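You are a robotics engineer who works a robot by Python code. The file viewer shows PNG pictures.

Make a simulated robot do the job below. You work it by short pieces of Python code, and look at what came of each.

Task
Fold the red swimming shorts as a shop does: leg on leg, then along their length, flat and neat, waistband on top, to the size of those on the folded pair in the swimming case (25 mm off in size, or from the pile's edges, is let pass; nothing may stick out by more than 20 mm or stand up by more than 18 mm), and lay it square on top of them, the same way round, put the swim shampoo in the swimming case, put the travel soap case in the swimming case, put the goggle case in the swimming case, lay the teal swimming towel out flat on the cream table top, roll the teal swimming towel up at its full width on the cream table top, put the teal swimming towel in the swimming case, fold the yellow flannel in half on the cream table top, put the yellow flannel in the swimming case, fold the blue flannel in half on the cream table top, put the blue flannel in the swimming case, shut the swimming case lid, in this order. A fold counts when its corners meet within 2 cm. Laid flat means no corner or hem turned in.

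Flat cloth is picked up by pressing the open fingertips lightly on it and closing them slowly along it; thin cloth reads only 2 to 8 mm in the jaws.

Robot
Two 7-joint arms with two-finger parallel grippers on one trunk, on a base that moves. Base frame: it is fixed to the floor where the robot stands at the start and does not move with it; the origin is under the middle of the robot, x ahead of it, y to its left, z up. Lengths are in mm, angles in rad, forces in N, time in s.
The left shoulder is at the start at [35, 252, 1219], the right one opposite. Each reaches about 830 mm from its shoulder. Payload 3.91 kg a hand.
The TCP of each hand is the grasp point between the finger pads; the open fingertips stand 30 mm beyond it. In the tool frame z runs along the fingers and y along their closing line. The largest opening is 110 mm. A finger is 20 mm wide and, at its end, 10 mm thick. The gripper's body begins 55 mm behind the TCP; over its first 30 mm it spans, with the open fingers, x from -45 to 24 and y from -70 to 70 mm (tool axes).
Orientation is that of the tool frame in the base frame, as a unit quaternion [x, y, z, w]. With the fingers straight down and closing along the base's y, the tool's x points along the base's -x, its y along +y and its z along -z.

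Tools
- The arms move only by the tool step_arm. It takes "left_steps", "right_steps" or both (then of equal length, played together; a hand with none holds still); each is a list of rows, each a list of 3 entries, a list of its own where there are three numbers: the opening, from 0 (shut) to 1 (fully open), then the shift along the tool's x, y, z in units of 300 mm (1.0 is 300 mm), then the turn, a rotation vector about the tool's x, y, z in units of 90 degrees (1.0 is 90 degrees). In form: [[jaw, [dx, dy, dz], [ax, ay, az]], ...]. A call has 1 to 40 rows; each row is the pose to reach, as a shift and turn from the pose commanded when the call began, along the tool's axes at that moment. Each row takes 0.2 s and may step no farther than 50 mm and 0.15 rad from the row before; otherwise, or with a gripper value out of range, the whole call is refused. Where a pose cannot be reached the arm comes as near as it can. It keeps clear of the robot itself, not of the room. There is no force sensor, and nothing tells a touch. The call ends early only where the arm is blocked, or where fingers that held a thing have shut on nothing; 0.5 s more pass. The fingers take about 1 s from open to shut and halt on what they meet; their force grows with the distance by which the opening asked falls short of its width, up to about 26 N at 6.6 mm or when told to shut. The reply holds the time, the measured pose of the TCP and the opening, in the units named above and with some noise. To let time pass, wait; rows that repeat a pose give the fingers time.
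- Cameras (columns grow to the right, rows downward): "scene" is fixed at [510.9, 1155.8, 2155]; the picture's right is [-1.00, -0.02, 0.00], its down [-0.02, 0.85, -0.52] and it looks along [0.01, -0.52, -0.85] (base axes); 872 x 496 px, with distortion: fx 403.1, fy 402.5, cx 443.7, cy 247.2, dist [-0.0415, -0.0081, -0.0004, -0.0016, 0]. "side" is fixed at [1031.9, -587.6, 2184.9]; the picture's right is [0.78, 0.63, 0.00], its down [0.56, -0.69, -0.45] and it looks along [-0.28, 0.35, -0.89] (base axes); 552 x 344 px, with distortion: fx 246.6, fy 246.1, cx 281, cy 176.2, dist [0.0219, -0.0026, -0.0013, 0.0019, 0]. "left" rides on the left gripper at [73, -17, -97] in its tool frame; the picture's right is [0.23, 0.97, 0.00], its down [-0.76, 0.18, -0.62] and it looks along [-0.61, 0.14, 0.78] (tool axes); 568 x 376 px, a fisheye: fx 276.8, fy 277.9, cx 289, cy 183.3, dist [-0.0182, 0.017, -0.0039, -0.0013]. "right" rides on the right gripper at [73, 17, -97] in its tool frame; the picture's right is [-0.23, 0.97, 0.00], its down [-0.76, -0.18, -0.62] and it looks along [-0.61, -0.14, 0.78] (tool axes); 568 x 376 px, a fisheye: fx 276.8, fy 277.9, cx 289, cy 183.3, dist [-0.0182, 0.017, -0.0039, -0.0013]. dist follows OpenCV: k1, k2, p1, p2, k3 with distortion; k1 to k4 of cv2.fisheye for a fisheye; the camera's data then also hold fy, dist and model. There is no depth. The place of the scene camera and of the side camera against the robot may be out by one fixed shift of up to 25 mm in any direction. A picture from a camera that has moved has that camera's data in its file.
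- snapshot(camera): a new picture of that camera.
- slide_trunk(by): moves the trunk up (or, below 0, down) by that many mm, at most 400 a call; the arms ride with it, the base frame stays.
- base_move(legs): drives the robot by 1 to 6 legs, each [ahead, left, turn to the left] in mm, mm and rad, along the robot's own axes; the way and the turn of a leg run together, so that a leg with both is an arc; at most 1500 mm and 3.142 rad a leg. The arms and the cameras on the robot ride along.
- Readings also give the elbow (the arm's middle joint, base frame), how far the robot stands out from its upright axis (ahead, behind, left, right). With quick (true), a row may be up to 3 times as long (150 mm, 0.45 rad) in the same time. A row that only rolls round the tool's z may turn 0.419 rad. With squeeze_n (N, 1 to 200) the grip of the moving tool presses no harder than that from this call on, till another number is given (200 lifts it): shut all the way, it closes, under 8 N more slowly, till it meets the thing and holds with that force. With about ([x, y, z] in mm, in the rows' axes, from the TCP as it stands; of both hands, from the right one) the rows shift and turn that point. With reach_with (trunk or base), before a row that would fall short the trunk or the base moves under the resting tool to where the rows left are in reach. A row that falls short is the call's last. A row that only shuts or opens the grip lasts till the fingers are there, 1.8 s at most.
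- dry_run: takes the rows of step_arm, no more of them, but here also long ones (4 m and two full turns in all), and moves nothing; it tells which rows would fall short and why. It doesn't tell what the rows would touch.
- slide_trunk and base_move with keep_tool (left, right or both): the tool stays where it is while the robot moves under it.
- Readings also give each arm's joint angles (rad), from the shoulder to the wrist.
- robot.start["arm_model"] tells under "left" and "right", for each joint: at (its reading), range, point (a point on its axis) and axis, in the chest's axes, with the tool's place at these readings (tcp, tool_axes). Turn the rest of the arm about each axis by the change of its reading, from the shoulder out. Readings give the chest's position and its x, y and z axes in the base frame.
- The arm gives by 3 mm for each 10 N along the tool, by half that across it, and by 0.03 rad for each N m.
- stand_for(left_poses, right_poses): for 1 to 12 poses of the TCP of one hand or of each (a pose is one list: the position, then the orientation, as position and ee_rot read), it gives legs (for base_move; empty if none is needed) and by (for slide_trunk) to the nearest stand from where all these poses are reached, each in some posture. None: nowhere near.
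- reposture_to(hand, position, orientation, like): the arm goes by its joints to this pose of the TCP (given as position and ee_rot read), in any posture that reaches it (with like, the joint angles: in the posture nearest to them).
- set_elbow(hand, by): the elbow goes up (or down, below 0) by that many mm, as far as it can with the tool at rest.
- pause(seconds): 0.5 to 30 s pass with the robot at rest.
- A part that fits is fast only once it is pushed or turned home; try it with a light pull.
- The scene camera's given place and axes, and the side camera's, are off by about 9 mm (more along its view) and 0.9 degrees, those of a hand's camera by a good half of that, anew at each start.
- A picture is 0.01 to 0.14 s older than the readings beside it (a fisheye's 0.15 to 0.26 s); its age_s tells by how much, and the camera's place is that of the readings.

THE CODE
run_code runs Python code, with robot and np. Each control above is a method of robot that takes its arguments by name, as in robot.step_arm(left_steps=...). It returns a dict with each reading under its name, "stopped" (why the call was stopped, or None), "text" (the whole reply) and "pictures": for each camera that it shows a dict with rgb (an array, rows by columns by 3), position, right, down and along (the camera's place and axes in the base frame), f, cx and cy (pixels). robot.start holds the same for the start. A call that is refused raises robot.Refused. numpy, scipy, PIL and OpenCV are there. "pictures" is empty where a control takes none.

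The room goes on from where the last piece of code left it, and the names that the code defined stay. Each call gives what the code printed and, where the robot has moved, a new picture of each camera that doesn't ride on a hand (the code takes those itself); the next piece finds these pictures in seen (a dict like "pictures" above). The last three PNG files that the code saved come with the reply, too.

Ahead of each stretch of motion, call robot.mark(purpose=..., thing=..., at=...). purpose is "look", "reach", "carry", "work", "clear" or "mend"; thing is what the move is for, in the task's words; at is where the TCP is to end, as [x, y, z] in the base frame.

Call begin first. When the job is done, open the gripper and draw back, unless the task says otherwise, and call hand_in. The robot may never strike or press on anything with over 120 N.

Request:
begin()

```text
The code runs in /workdir/runs/start0.
time: 0.0
left_position: [254.2, 349.9, 1370.0]
left_ee_rot: [0.002, 1.0, -0.002, -0.003]
left_opening: 110.0
left_joint angles: [0.595, 2.396, 0.319, 1.915, 2.585, -1.799, 0.473]
left_elbow: [-13.1, 471.0, 1466.0]
right_position: [297.7, 41.7, 1393.5]
right_ee_rot: [0.0, 1.0, -0.001, -0.003]
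right_opening: 110.0
right_joint angles: [2.74, 0.063, -1.478, 1.347, -0.709, 1.852, -1.686]
right_elbow: [246.0, -243.1, 1477.0]
trunk travel left (down, up): [-473.0, 41.0]
robot x, y, heading: [-0.4, 1.6, -0.003]
stands out: [340.0, 280.0, 550.0, 320.0]
chest position: [16.0, -0.0, 1224.3]
chest axes: [[0.9583, 0.0, -0.2859], [0.0, 1.0, 0.0], [0.2859, 0.0, 0.9583]]
at 0 s; pictures: scene, side
```

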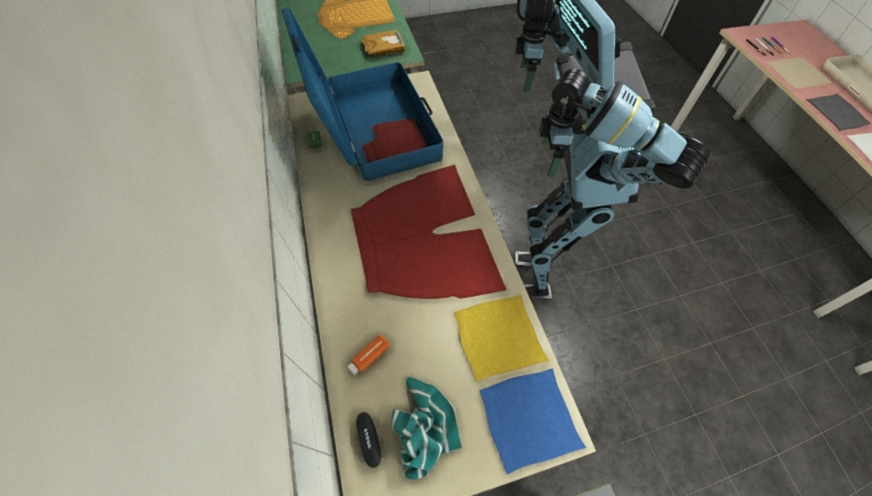

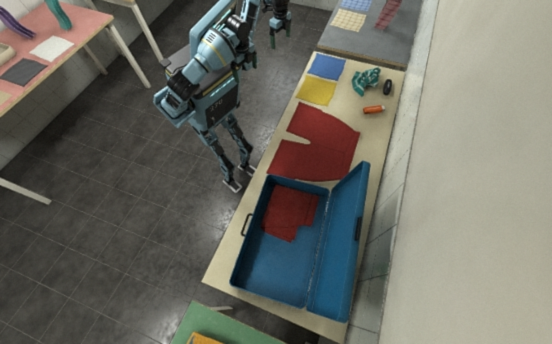

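```python
import numpy as np, cv2, json
from PIL import Image
st=robot.start
print(st.keys())
print(st['text'])
print(json.dumps(st['arm_model'],default=lambda o:o.tolist()))
for k,v in st['pictures'].items():
    print(k,{a:b for a,b in v.items() if a!='rgb'}, v['rgb'].shape)
def save(name,rgb,scale=1,crop=None):
    im=Image.fromarray(rgb)
    if crop: im=im.crop(crop)
    if scale!=1: im=im.resize((int(im.width*scale),int(im.height*scale)),Image.BICUBIC)
    im.save(name)
P0={k:v for k,v in st['pictures'].items()}
l=robot.snapshot(camera='left'); r=robot.snapshot(camera='right')
print(l['text'])
P0['left']=l['pictures']['left'];P0['right']=r['pictures']['right']
save('a.png',P0['scene']['rgb'],3,(260,0,640,496))
save('b.png',P0['side']['rgb'],4,(180,30,430,344))
save('c.png',np.vstack([P0['left']['rgb'],P0['right']['rgb']]),2)
```

```text
dict_keys(['stopped', 'text', 'time', 'left_position', 'left_ee_rot', 'left_opening', 'left_joint angles', 'left_elbow', 'right_position', 'right_ee_rot', 'right_opening', 'right_joint angles', 'right_elbow', 'trunk travel left (down, up)', 'robot x, y, heading', 'stands out', 'chest position', 'chest axes', 'pictures', 'arm_model'])
time: 0.0
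left_position: [254.2, 349.9, 1370.0]
left_ee_rot: [0.002, 1.0, -0.002, -0.003]
left_opening: 110.0
left_joint angles: [0.595, 2.396, 0.319, 1.915, 2.585, -1.799, 0.473]
left_elbow: [-13.1, 471.0, 1466.0]
right_position: [297.7, 41.7, 1393.5]
right_ee_rot: [0.0, 1.0, -0.001, -0.003]
right_opening: 110.0
right_joint angles: [2.74, 0.063, -1.478, 1.347, -0.709, 1.852, -1.686]
right_elbow: [246.0, -243.1, 1477.0]
trunk travel left (down, up): [-473.0, 41.0]
robot x, y, heading: [-0.4, 1.6, -0.003]
stands out: [340.0, 280.0, 550.0, 320.0]
chest position: [16.0, -0.0, 1224.3]
chest axes: [[0.9583, 0.0, -0.2859], [0.0, 1.0, 0.0], [0.2859, 0.0, 0.9583]]
{"left": {"at": [0.59568, 2.39616, 0.32009, 1.91498, 2.58483, -1.79978, 0.47386], "range": [[-1.15192, 2.96706], [-0.40143, 2.56563], [-2.56563, 2.56563], [0.03491, 2.51327], [-2.86234, 2.86234], [-2.00713, 2.00713], [-3.00197, 3.00197]], "point": [[20.0, 182.0, 0.0], [20.0, 252.0, 0.0], [-21.2, 319.7, 60.7], [-97.2, 470.8, 223.7], [-26.8, 443.7, 293.5], [133.2, 350.5, 390.1], [148.7, 350.3, 337.3]], "axis": [[0.0, -1.0, 0.0], [0.8278, 0.0, 0.5611], [0.4123, -0.6783, -0.6082], [0.6217, 0.6975, -0.3565], [-0.7661, 0.4464, -0.4625], [-0.4414, -0.8884, -0.1264], [-0.2812, 0.0032, 0.9596]], "slides": [false, false, false, false, false, false, false], "tcp": [186.6, 349.9, 207.8], "tool_axes": [[-0.9596, 0.0032, -0.2812], [0.004, 1.0, -0.0021], [0.2812, -0.0032, -0.9596]]}, "right": {"at": [2.73947, 0.06248, -1.47917, 1.34687, -0.70878, 1.85145, -1.68512], "range": [[-1.15192, 2.96706], [-0.40143, 2.56563], [-2.56563, 2.56563], [0.03491, 2.51327], [-2.86234, 2.86234], [-2.00713, 2.00713], [-3.00197, 3.00197]], "point": [[20.0, -182.0, 0.0], [20.0, -252.0, 0.0], [59.0, -258.2, 91.7], [148.2, -243.0, 308.4], [162.8, -157.5, 363.7], [168.7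, 42.0, 425.2], [184.1, 41.9, 372.4]], "axis": [[0.0, -1.0, 0.0], [0.9202, 0.0, -0.3914], [0.3907, -0.0624, 0.9184], [-0.9186, -0.0914, 0.3845], [0.0283, 0.9552, 0.2947], [-0.954, 0.1139, -0.2774], [0.279, -0.0019, -0.9603]], "slides": [false, false, false, false, false, false, false], "tcp": [221.8, 41.7, 242.8], "tool_axes": [[-0.9603, -0.0002, -0.279], [0.0003, 1.0, -0.0019], [0.279, -0.0019, -0.9603]]}}
scene {'position': array([ 510.9, 1155.8, 2155. ]), 'right': array([-0.9998, -0.0216,  0.    ]), 'down': array([-0.0184,  0.8511, -0.5247]), 'along': array([ 0.0113, -0.5246, -0.8513]), 'f': 403.1, 'cx': 443.7, 'cy': 247.2, 'fy': 402.5, 'dist': array([-0.0415, -0.0081, -0.0004, -0.0016,  0.    ]), 'model': 'radial', 'age_s': 0.018} (496, 872, 3)
right {'position': array([ 225.7,   57.6, 1491.2]), 'right': array([ 0.2291,  0.9734, -0.003 ]), 'down': array([ 0.7657, -0.1782,  0.6181]), 'along': array([ 0.6011, -0.1439, -0.7861]), 'f': 276.8, 'cx': 289.0, 'cy': 183.3, 'fy': 277.9, 'dist': array([-0.0182,  0.017 , -0.0039, -0.0013]), 'model': 'fisheye', 'age_s': 0.191} (376, 568, 3)
left {'position': array([ 180.8,  333.7, 1467.4]), 'right': array([-0.2219,  0.9751, -0.0014]), 'down': array([0.7657, 0.1751, 0.619 ]), 'along': array([ 0.6038,  0.1363, -0.7854]), 'f': 276.8, 'cx': 289.0, 'cy': 183.3, 'fy': 277.9, 'dist': array([-0.0182,  0.017 , -0.0039, -0.0013]), 'model': 'fisheye', 'age_s': 0.18} (376, 568, 3)
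side {'position': array([1031.9, -587.6, 2184.9]), 'right': array([0.7786, 0.6275, 0.    ]), 'down': array([ 0.5595, -0.6943, -0.4527]), 'along': array([-0.2841,  0.3525, -0.8917]), 'f': 246.6, 'cx': 281.0, 'cy': 176.2, 'fy': 246.1, 'dist': array([ 0.0219, -0.0026, -0.0013,  0.0019,  0.    ]), 'model': 'radial', 'age_s': 0.02} (344, 552, 3)
taken
at 0 s; pictures: a.png, b.png, c.png
```

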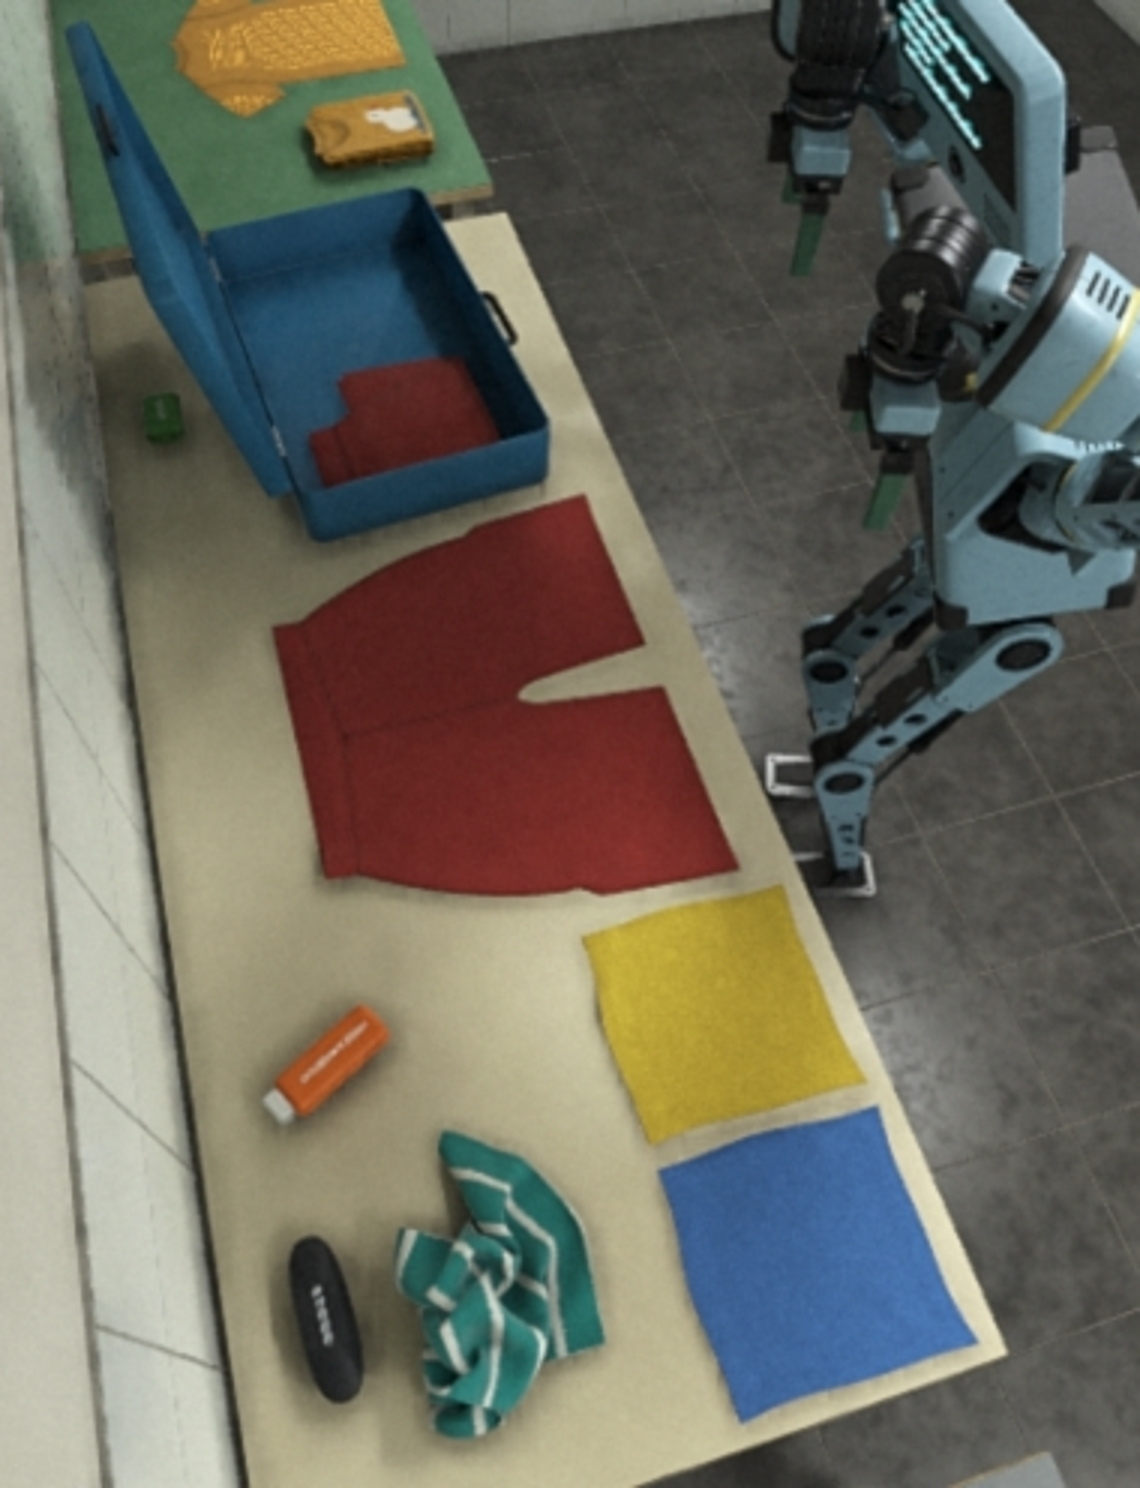

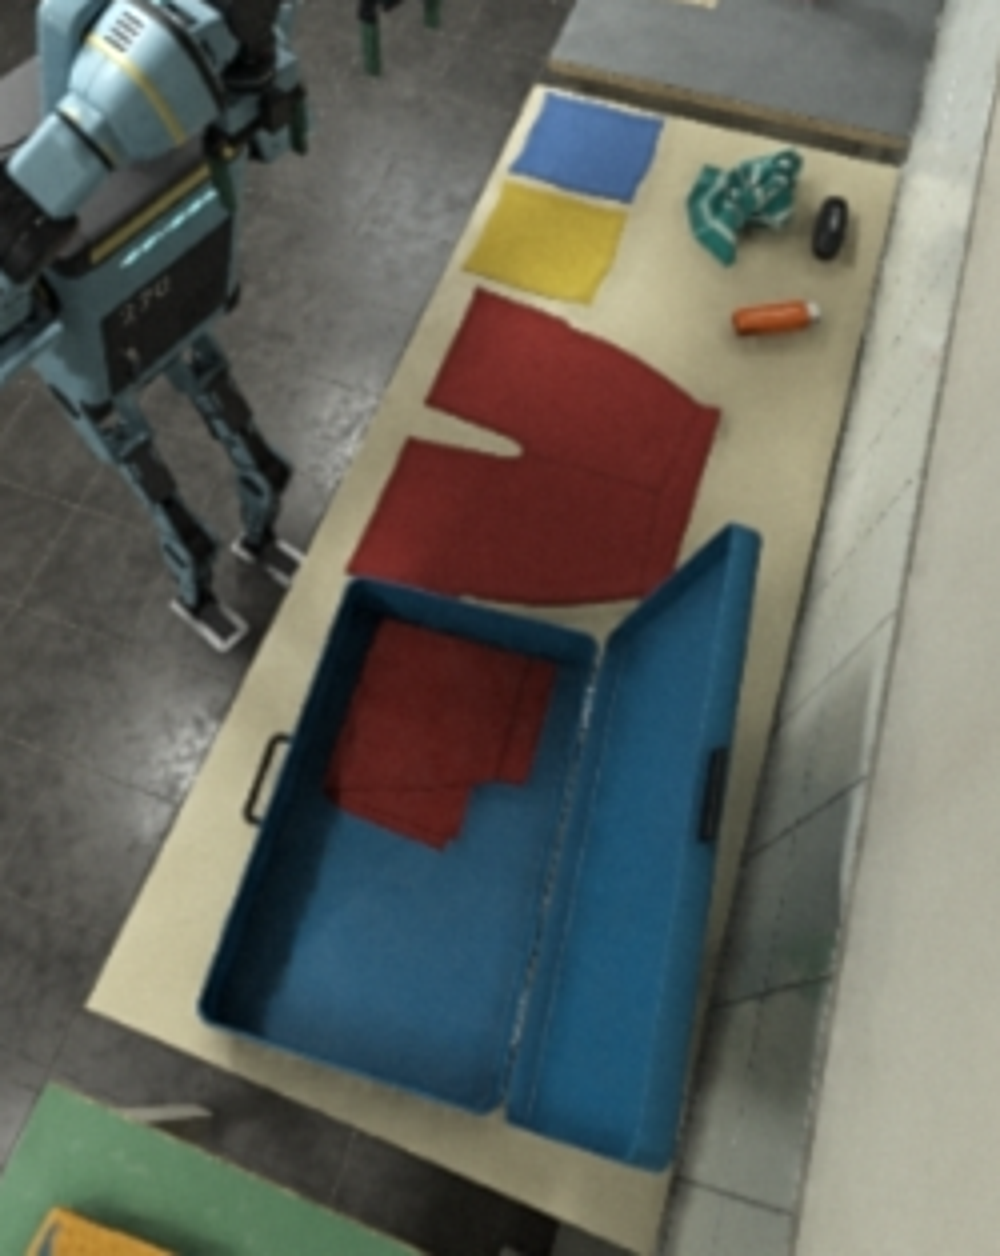

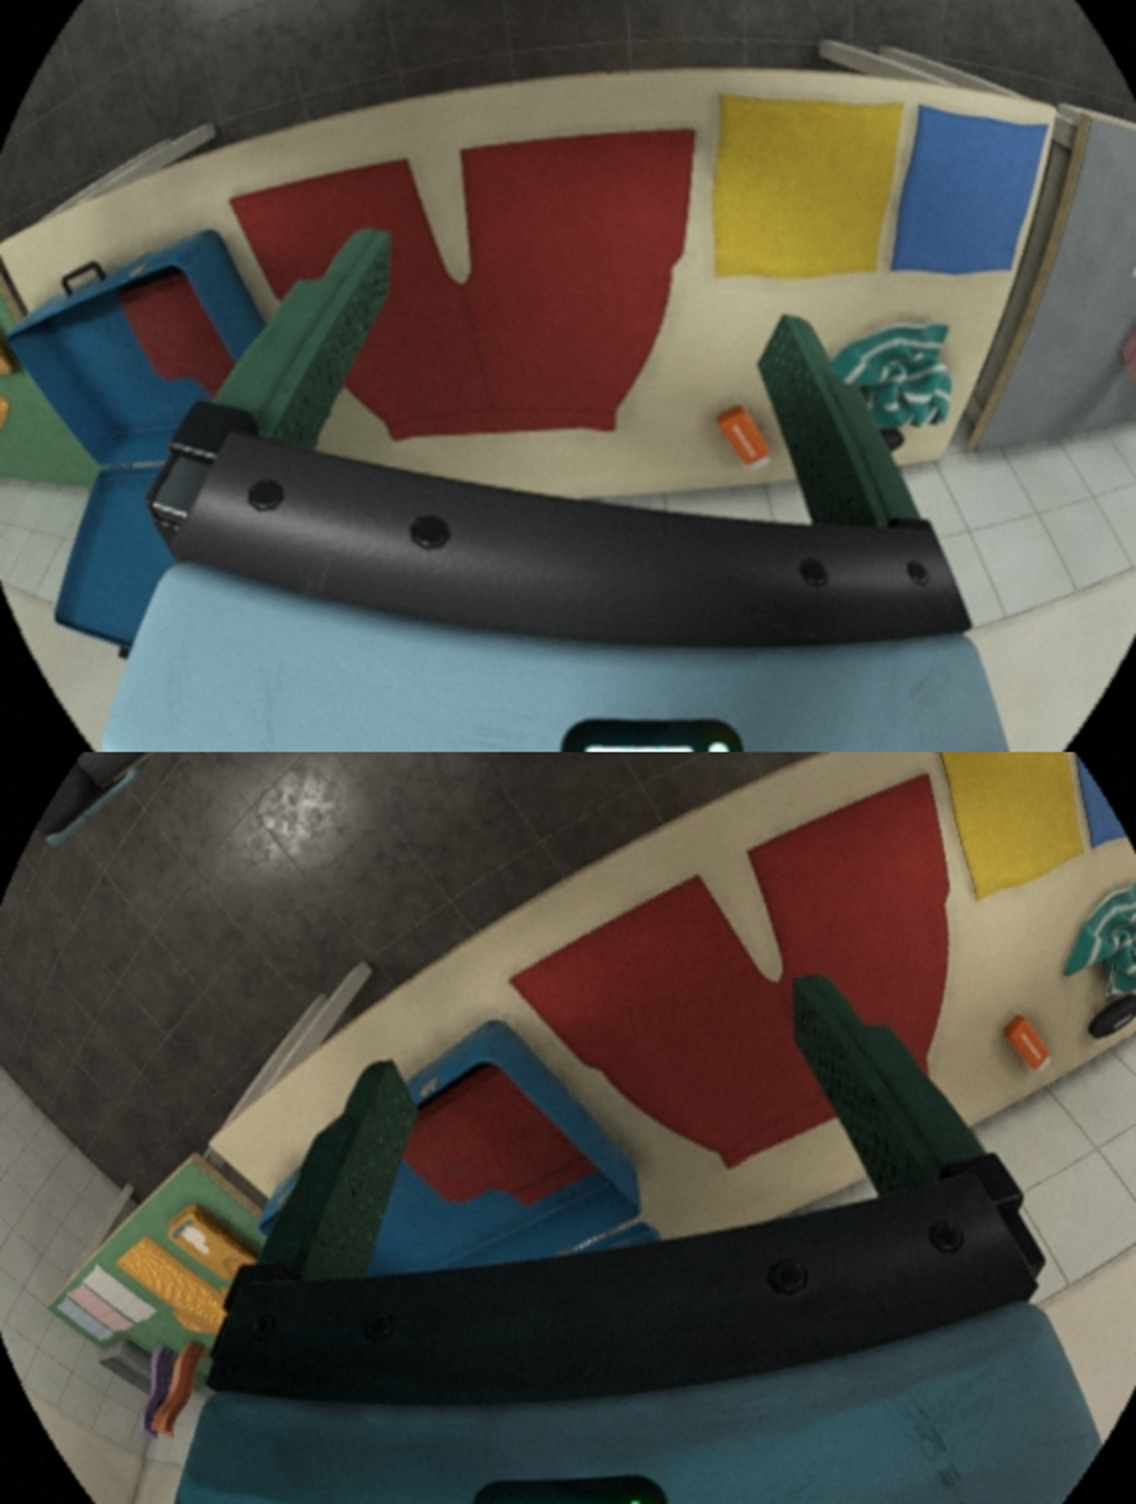

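```python
from scipy.spatial.transform import Rotation as Rot
from scipy.optimize import least_squares
def K(c): return np.array([[c['f'],0,c['cx']],[0,c.get('fy',c['f']),c['cy']],[0,0,1.]])
def Rc(c): return np.array([c['right'],c['down'],c['along']])
def proj(c,P):
    P=np.atleast_2d(np.array(P,float)); Q=(P-c['position'])@Rc(c).T
    if c['model']=='fisheye':
        r=np.hypot(Q[:,0],Q[:,1]); th=np.arctan2(r,Q[:,2]); k=c['dist']
        td=th*(1+k[0]*th**2+k[1]*th**4+k[2]*th**6+k[3]*th**8)
        s=td/np.maximum(r,1e-9); x=Q[:,0]*s;y=Q[:,1]*s
    else:
        x=Q[:,0]/Q[:,2];y=Q[:,1]/Q[:,2];k1,k2,p1,p2,k3=c['dist'];r2=x*x+y*y
        d=1+k1*r2+k2*r2**2+k3*r2**3
        x,y=x*d+2*p1*x*y+p2*(r2+2*x*x), y*d+p1*(r2+2*y*y)+2*p2*x*y
    return np.stack([c['f']*x+c['cx'],c['fy']*y+c['cy']],1)
def ray(c,uv):
    uv=np.atleast_2d(np.array(uv,float))
    if c['model']=='fisheye':
        x=(uv[:,0]-c['cx'])/c['f'];y=(uv[:,1]-c['cy'])/c['fy'];td=np.hypot(x,y);th=td.copy();k=c['dist']
        for i in range(20): th=td/(1+k[0]*th**2+k[1]*th**4+k[2]*th**6+k[3]*th**8)
        s=np.sin(th)/np.maximum(td,1e-9); d=np.stack([x*s,y*s,np.cos(th)],1)
    else:
        n=cv2.undistortPoints(uv.reshape(-1,1,2),K(c),np.array(c['dist'])).reshape(-1,2)
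        d=np.c_[n,np.ones(len(n))]; d/=np.linalg.norm(d,axis=1)[:,None]
    return d@Rc(c)
def onz(c,uv,z):
    d=ray(c,uv); t=(z-c['position'][2])/d[:,2]; return c['position']+d*t[:,None]
def tri(obs):
    A=np.zeros((3,3));b=np.zeros(3)
    for c,uv in obs:
        d=ray(c,uv)[0];M=np.eye(3)-np.outer(d,d);A+=M;b+=M@c['position']
    p=np.linalg.solve(A,b)
    return p,[round(float(np.linalg.norm(proj(c,p)[0]-uv)),1) for c,uv in obs]
np.set_printoptions(precision=1,suppress=True,linewidth=160)
S=lambda x,y:np.array([(x+.5)/3-.5+260,(y+.5)/3-.5])
D=lambda x,y:np.array([(x+.5)/4-.5+180,(y+.5)/4-.5+30])
Lf=lambda x,y:np.array([(x+.5)/2-.5,(y+.5)/2-.5])
Rt=lambda x,y:np.array([(x+.5)/2-.5,(y-752+.5)/2-.5])
pts={
'hemRo':dict(scene=S(585,494),side=D(347,573),left=Lf(230,200),right=Rt(510,981)),
'hemRi':dict(scene=S(645,644),side=D(408,437),left=Lf(408,159),right=Rt(699,875)),
'hemLi':dict(scene=S(665,686),side=D(425,404),left=Lf(461,150),right=Rt(748,852)),
'hemLo':dict(scene=S(739,869),side=D(476,286),left=Lf(695,129),right=Rt(929,774)),
'crotch':dict(scene=S(518,696),side=D(523,451),left=Lf(461,285),right=Rt(776,982)),
'wL':dict(scene=S(326,879),side=D(721,409),left=Lf(615,431)),
'wR':dict(scene=S(273,628),left=Lf(394,440),right=Rt(728,1168)),
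'y1':dict(scene=S(783,884),side=D(463,270),left=Lf(720,95)),
'y2':dict(scene=S(867,1082),side=D(505,181),left=Lf(903,102)),
'y3':dict(scene=S(651,1144),side=D(628,208),left=Lf(877,272),right=Rt(1082,853)),
'y4':dict(scene=S(582,938),side=D(591,305),left=Lf(715,276),right=Rt(978,899)),
'b1':dict(scene=S(878,1106),side=D(510,171),left=Lf(920,105)),
'b2':dict(scene=S(978,1343),side=D(547,92),left=Lf(1048,125)),
'b3':dict(scene=S(741,1422),side=D(664,119),left=Lf(1011,270)),
'b4':dict(scene=S(659,1169),side=D(632,203),left=Lf(891,270),right=Rt(1092,848)),
'tFL':dict(scene=S(1007,1355),side=D(536,84),left=Lf(1056,104)),
'tFR':dict(scene=S(505,212),side=D(86,1006),right=Rt(211,1141)),
}
for k,o in pts.items():
    print(k,*tri([(P0[c],uv) for c,uv in o.items()]), tri([(P0[c],uv) for c,uv in o.items() if c in('left','right')])[0] if 'left' in o and 'right' in o else '')
```

```text
hemRo [497.5 -95.3 821.7] [2.2, 2.6, 0.2, 2.5] [ 499.4 -102.2  811.3]
hemRi [410.6 170.2 813.7] [1.5, 1.8, 0.8, 2.5] [409.2 167.1 811.1]
hemLi [388.5 238.3 814.6] [2.3, 2.3, 1.8, 2.7] [387.3 233.3 812.9]
hemLo [300.3 507.9 813.8] [1.3, 1.6, 2.1, 1.9] [297.7 501.  818.8]
crotch [579.6 261.  815.2] [1.2, 2.4, 1.2, 3.5] [578.7 256.5 808.7]
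wL [798.7 538.3 824.7] [0.6, 1.4, 2.1] 
wR [913.9 160.5 814.8] [2.0, 1.5, 1.8] [921.9 162.8 803.1]
y1 [252.5 527.3 812.7] [2.6, 1.8, 3.2] 
y2 [172.9 769.  806.6] [2.4, 1.6, 2.6] 
y3 [412.9 841.4 811.6] [1.1, 2.0, 1.1, 2.8] [415.  846.4 797.4]
y4 [489.6 601.7 809.5] [0.9, 1.9, 2.0, 2.6] [481.9 590.8 818.7]
b1 [164.8 796.1 807.7] [2.7, 1.6, 2.6] 
b2 [  85.7 1037.5  805.6] [2.3, 1.3, 1.4] 
b3 [ 328.6 1110.3  809.7] [1.3, 1.0, 1.3] 
b4 [405.1 868.1 806.3] [1.6, 1.7, 1.0, 2.0] [402.4 863.  805.7]
tFL [  50.2 1047.8  797.8] [1.3, 1.4, 2.8] 
tFR [ 643.1 -776.8  813.4] [2.5, 2.5, 1.8]
at 0 s; pictures: none, as the robot has not moved
```

```python
def adj(c,p):
    c=dict(c); R=Rot.from_rotvec(p[3:6]).as_matrix()
    for k in('right','down','along'): c[k]=R@np.array(c[k])
    c['position']=np.array(c['position'])+p[:3]; return c
names=list(pts); cams=['scene','side','left','right']
X0=np.array([tri([(P0[c],uv) for c,uv in pts[k].items()])[0][:2] for k in names])
def res(x):
    cp=x[:24].reshape(4,6); sh=x[24:27]; h=x[27]; X=x[28:].reshape(-1,2); r=[]
    C={c:adj(P0[c],cp[i]+np.r_[sh*(i<2),0,0,0]) for i,c in enumerate(cams)}
    for k,xy in zip(names,X):
        z=h if k[0]=='t' else h+3
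        for c,uv in pts[k].items(): r+=list((proj(C[c],[*xy,z])[0]-uv)/0.5)
    for i in range(4):
        r+=list(cp[i,:3]/(6 if i<2 else 3.5))+list(cp[i,3:]/np.radians(.55 if i<2 else .3))
    r+=list(sh/12)
    return np.array(r)
s=least_squares(res,np.r_[np.zeros(27),810,X0.ravel()],x_scale='jac')
x=s.x;print(x[:24].reshape(4,6)*[1,1,1,57,57,57],x[24:28],s.cost)
cov=np.linalg.inv(s.jac.T@s.jac);print(np.sqrt(np.diag(cov))[24:32])
for k,xy in zip(names,x[28:].reshape(-1,2)):print(k,xy)
CP={c:x[:24].reshape(4,6)[i]+np.r_[x[24:27]*(i<2),0,0,0] for i,c in enumerate(cams)}
H=x[27]
```

```text
[[ 0.5 -1.7 -4.8  0.   0.6  0.6]
 [ 1.6 -1.4  0.9 -0.   0.8  0.1]
 [-0.2  2.1 -0.8 -0.3  0.1 -0.2]
 [-0.6 -1.   2.1 -0.1 -0.3  0. ]] [  8.4 -12.7 -15.5 808.7] 36.74667175914985
[7.1 5.5 6.5 4.4 3.5 3.5 3.2 3. ]
hemRo [ 499.9 -105.3]
hemRi [410.1 164.5]
hemLi [388.  231.4]
hemLo [299.6 500.9]
crotch [578.6 254.4]
wL [796.8 530.9]
wR [916.5 159.5]
y1 [249.3 517.1]
y2 [170.3 754.7]
y3 [410.6 829.7]
y4 [486.6 592.6]
b1 [162.2 781.4]
b2 [  84.3 1018.7]
b3 [ 324.7 1092.8]
b4 [401.6 854.2]
tFL [  50.8 1026.1]
tFR [ 647.7 -785.6]
at 0 s; pictures: none, as the robot has not moved
```

```python
e=np.array([50.8-647.7,1026.1+785.6]);e/=np.linalg.norm(e)
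TH=np.arctan2(e[1],e[0])-np.pi/2; print(np.degrees(TH))
EU=np.array([np.cos(TH),np.sin(TH),0]);EV=np.array([-np.sin(TH),np.cos(TH),0]);EZ=np.array([0,0,1.])
RT=np.array([EU,EV,EZ]).T
def W(u,v=None,z=None):
    p=np.array(u,float) if v is None else np.array([u,v,z],float)
    return p@RT.T
def T(p): return np.array(p,float)@RT
def cal(c,name):
    if name in('scene','side'): return adj(c,CP[name])
    # hand cameras: correction kept in camera axes
    R0=Rc(P0[name]); R1=Rc(c); p=CP[name]
    return adj(c,np.r_[R1.T@R0@p[:3],R1.T@R0@p[3:]])
def ortho(c,z,u0,u1,v0,v1,s=1.0,grid=50):
    # picture: up = +u (away from robot), left = +v
    us=u1-(np.arange(int((u1-u0)*s))+.5)/s; vs=v1-(np.arange(int((v1-v0)*s))+.5)/s
    U,V=np.meshgrid(us,vs,indexing='ij')
    P=W(np.stack([U.ravel(),V.ravel(),np.full(U.size,z)],1))
    uv=proj(c,P).astype(np.float32).reshape(U.shape+(2,))
    im=cv2.remap(c['rgb'],uv[...,0],uv[...,1],cv2.INTER_CUBIC).copy()
    if grid:
        ov=im.copy()
        for u in range(int(np.ceil(u0/grid))*grid,int(u1),grid):
            y=int((u1-u)*s);cv2.line(ov,(0,y),(im.shape[1],y),(255,255,255),1)
        for v in range(int(np.ceil(v0/grid))*grid,int(v1),grid):
            x=int((v1-v)*s);cv2.line(ov,(x,0),(x,im.shape[0]),(255,255,255),1)
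        im=cv2.addWeighted(ov,.3,im,.7,0)
        for u in range(int(np.ceil(u0/grid))*grid,int(u1),grid):
            cv2.putText(im,str(u),(2,int((u1-u)*s)-2),0,.4,(255,255,0),1)
        for v in range(int(np.ceil(v0/grid))*grid,int(v1),grid):
            cv2.putText(im,str(v),(int((v1-v)*s)+2,12),0,.38,(255,255,0),1)
    return im
for k,xy in zip(names,x[28:].reshape(-1,2)):print(k,T([*xy,H]))
C0={k:cal(v,k) for k,v in P0.items()}
save('a.png',ortho(C0['scene'],H+3,300,1150,-1000,1000,.85,100))
save('b.png',ortho(C0['side'],H+3,300,1150,-1000,1000,.85,100))
save('c.png',np.hstack([ortho(C0['side'],H+10,400,900,-650,-250,2,50),ortho(C0['right'],H+10,400,900,-650,-250,2,50)]))
```

```text
18.23547824787441
hemRo [ 441.8 -256.4  808.7]
hemRi [441.   27.9 808.7]
hemLi [440.9  98.4 808.7]
hemLo [441.3 382.  808.7]
crotch [629.2  60.5 808.7]
wL [923.  254.9 808.7]
wR [ 920.4 -135.3  808.7]
y1 [398.6 413.2 808.7]
y2 [397.9 663.5 808.7]
y3 [649.6 659.6 808.7]
y4 [647.6 410.6 808.7]
b1 [398.6 691.4 808.7]
b2 [398.9 941.1 808.7]
b3 [650.3 936.4 808.7]
b4 [648.7 685.6 808.7]
tFL [369.3 958.6 808.7]
tFR [ 369.3 -948.8  808.7]
at 0 s; pictures: a.png, b.png, c.png
```

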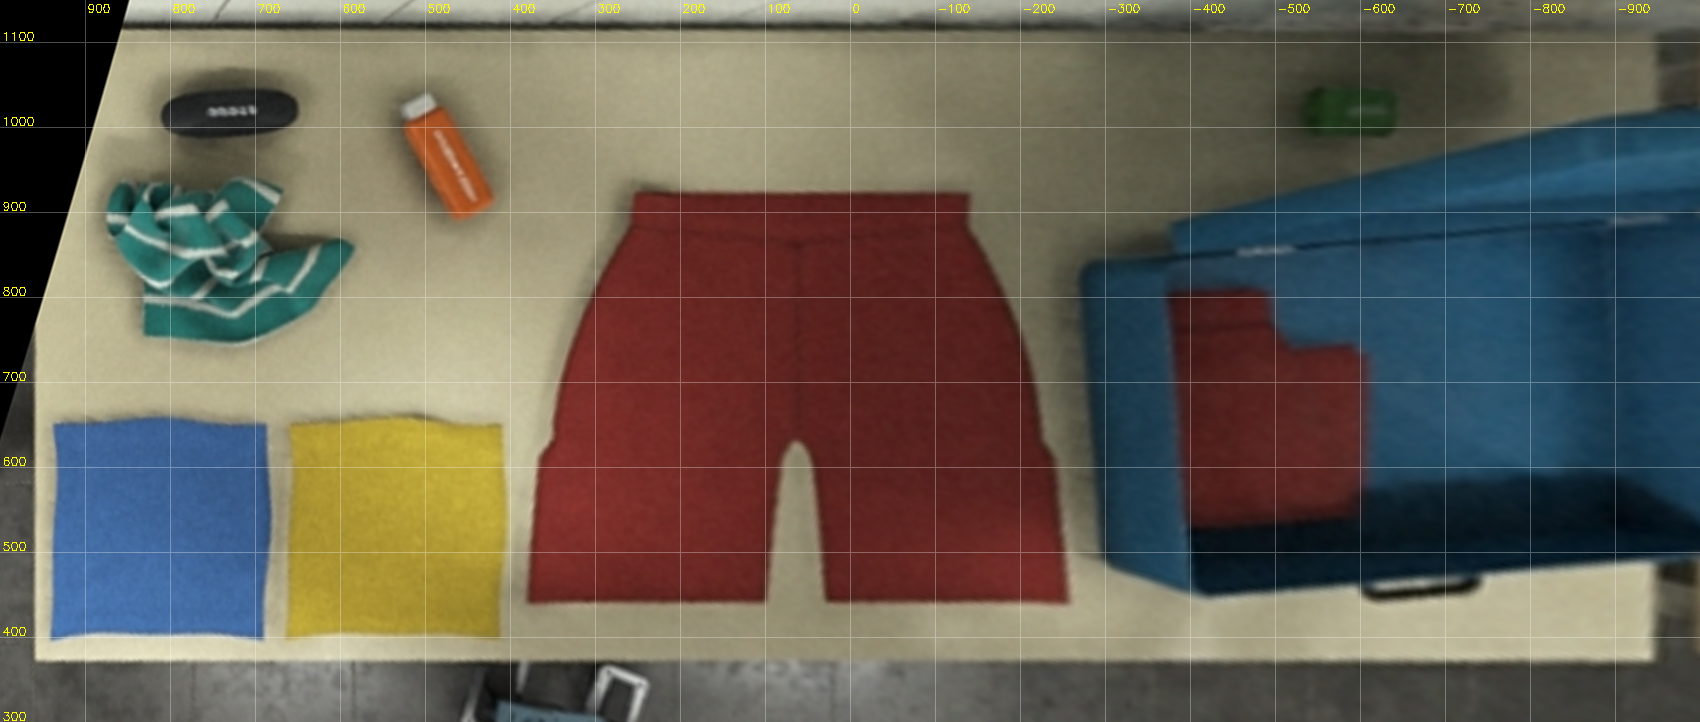

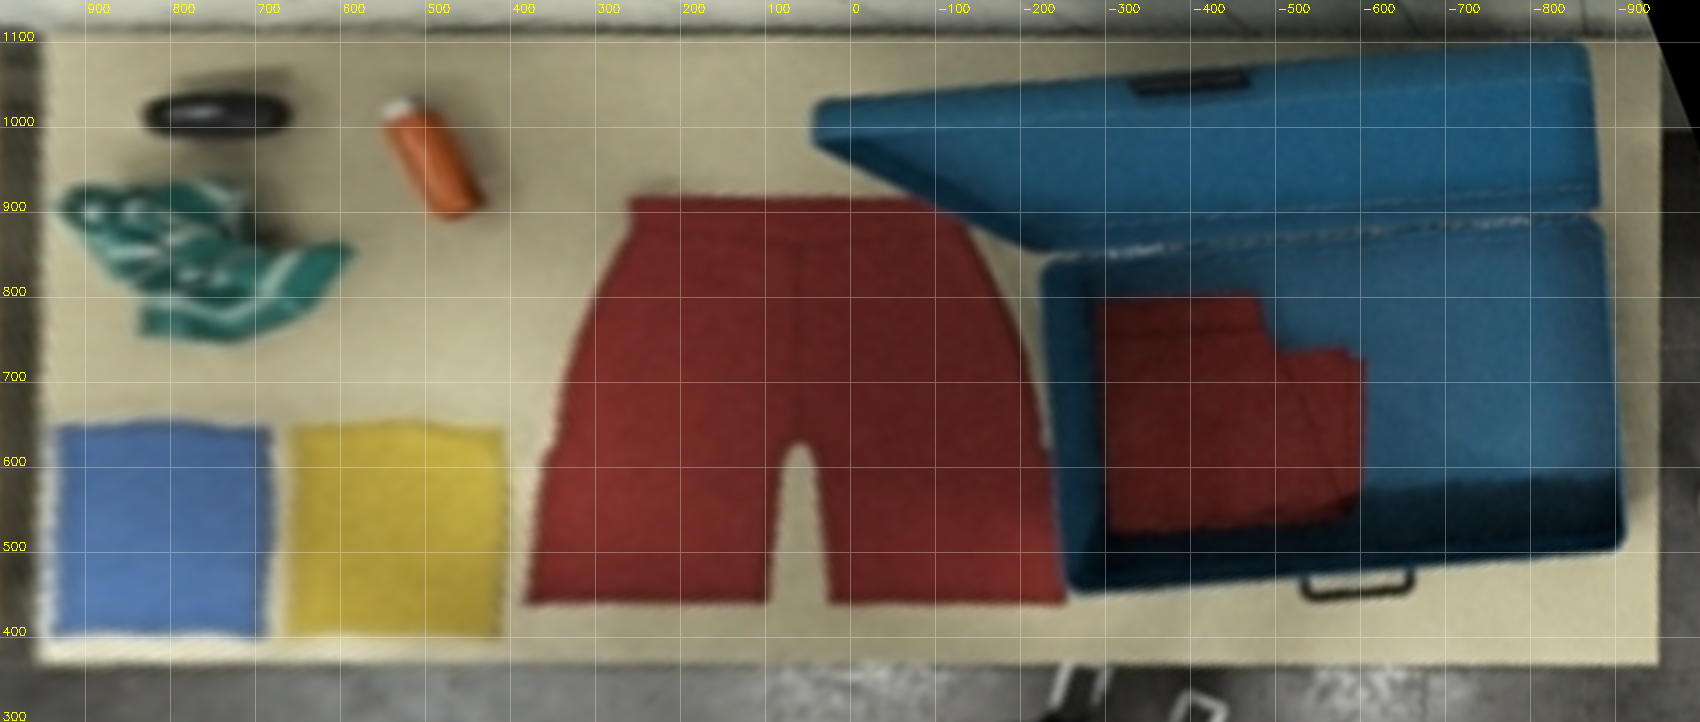

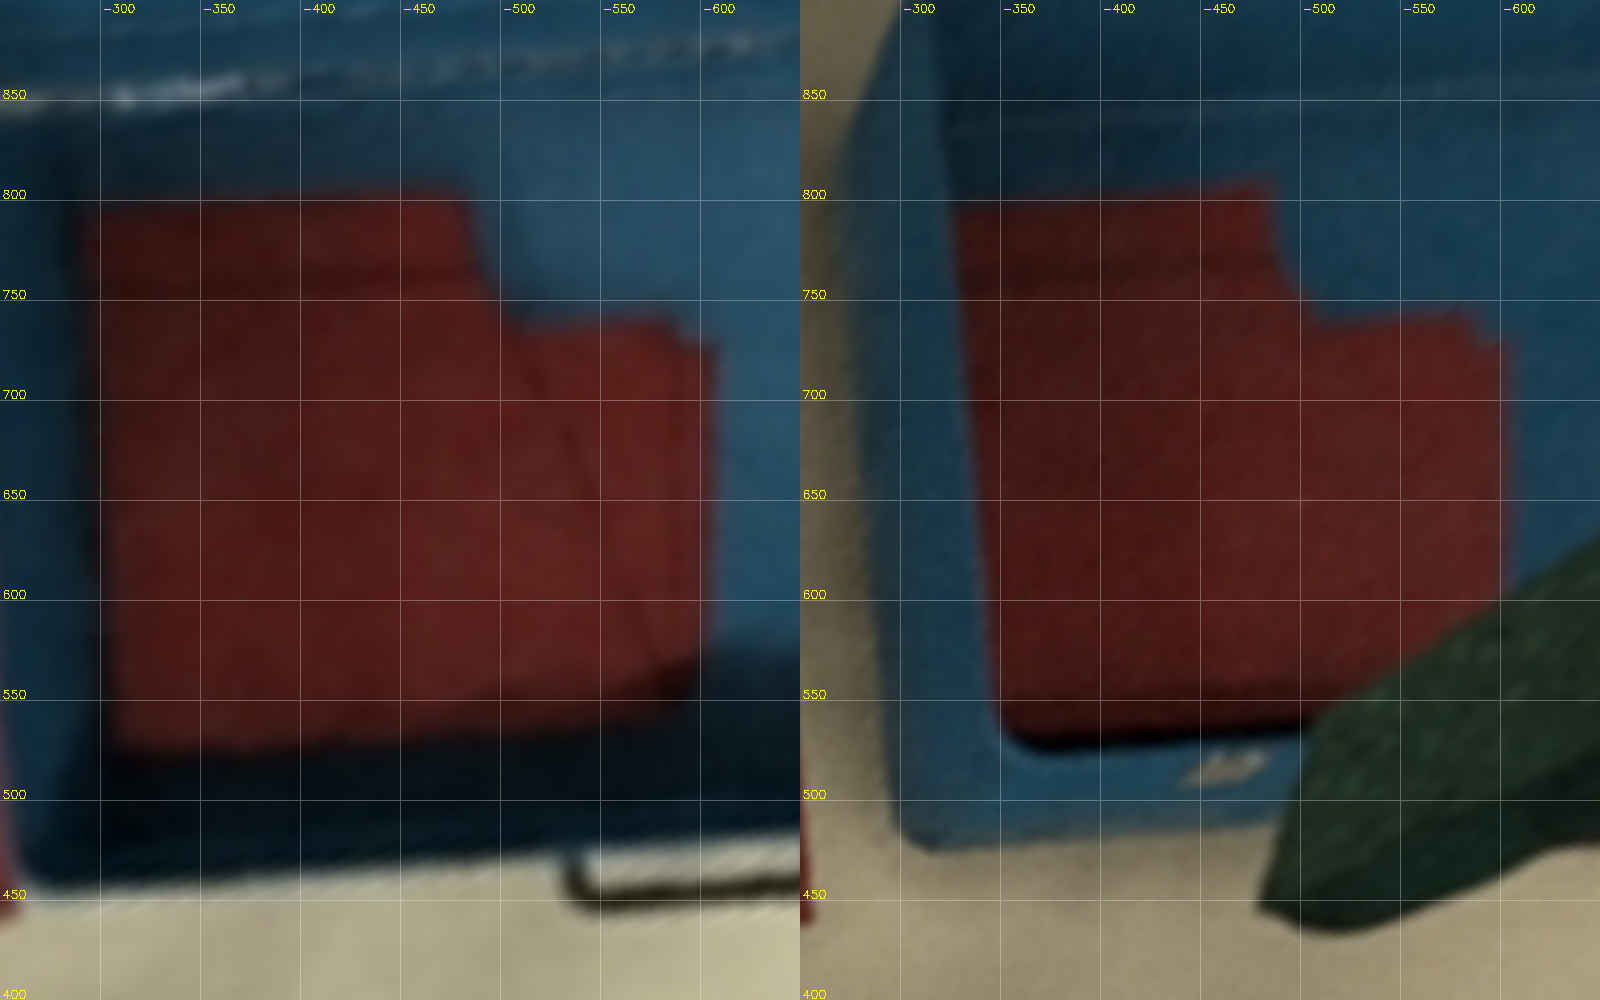

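```python
def zoom(c,box,s,grid=10,gain=1.0,gamma=1.0):
    x0,y0,x1,y1=box
    im=c['rgb'][y0:y1,x0:x1].astype(np.float32)/255
    im=np.clip((im*gain)**gamma,0,1)
    im=cv2.resize((im*255).astype(np.uint8),None,fx=s,fy=s,interpolation=cv2.INTER_CUBIC)
    if grid:
        for x in range((x0//grid+1)*grid,x1,grid):
            X=int((x-x0+.5)*s);cv2.line(im,(X,0),(X,8),(255,255,0),1);cv2.putText(im,str(x),(X-10,20),0,.35,(255,255,0),1)
        for y in range((y0//grid+1)*grid,y1,grid):
            Y=int((y-y0+.5)*s);cv2.line(im,(0,Y),(8,Y),(255,255,0),1);cv2.putText(im,str(y),(10,Y+4),0,.35,(255,255,0),1)
    return im
def avg(cam,n=6):
    ps=[robot.snapshot(camera=cam)['pictures'][cam] for i in range(n)]
    c=dict(ps[-1]); c['rgb']=np.mean([p['rgb'] for p in ps],0).round().astype(np.uint8)
    for k in('position','right','down','along'): c[k]=np.mean([p[k] for p in ps],0)
    return cal(c,cam)
A0={k:avg(k) for k in cams}
save('a.png',zoom(A0['scene'],(270,0,460,190),7,gamma=.7))
save('b.png',zoom(A0['side'],(220,150,380,330),7,gamma=.7))
save('c.png',zoom(A0['right'],(110,110,350,270),6,gamma=.7))
print(robot.snapshot(camera='left')['text'])
```

```text
taken
at 0 s; pictures: a.png, b.png, c.png
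```

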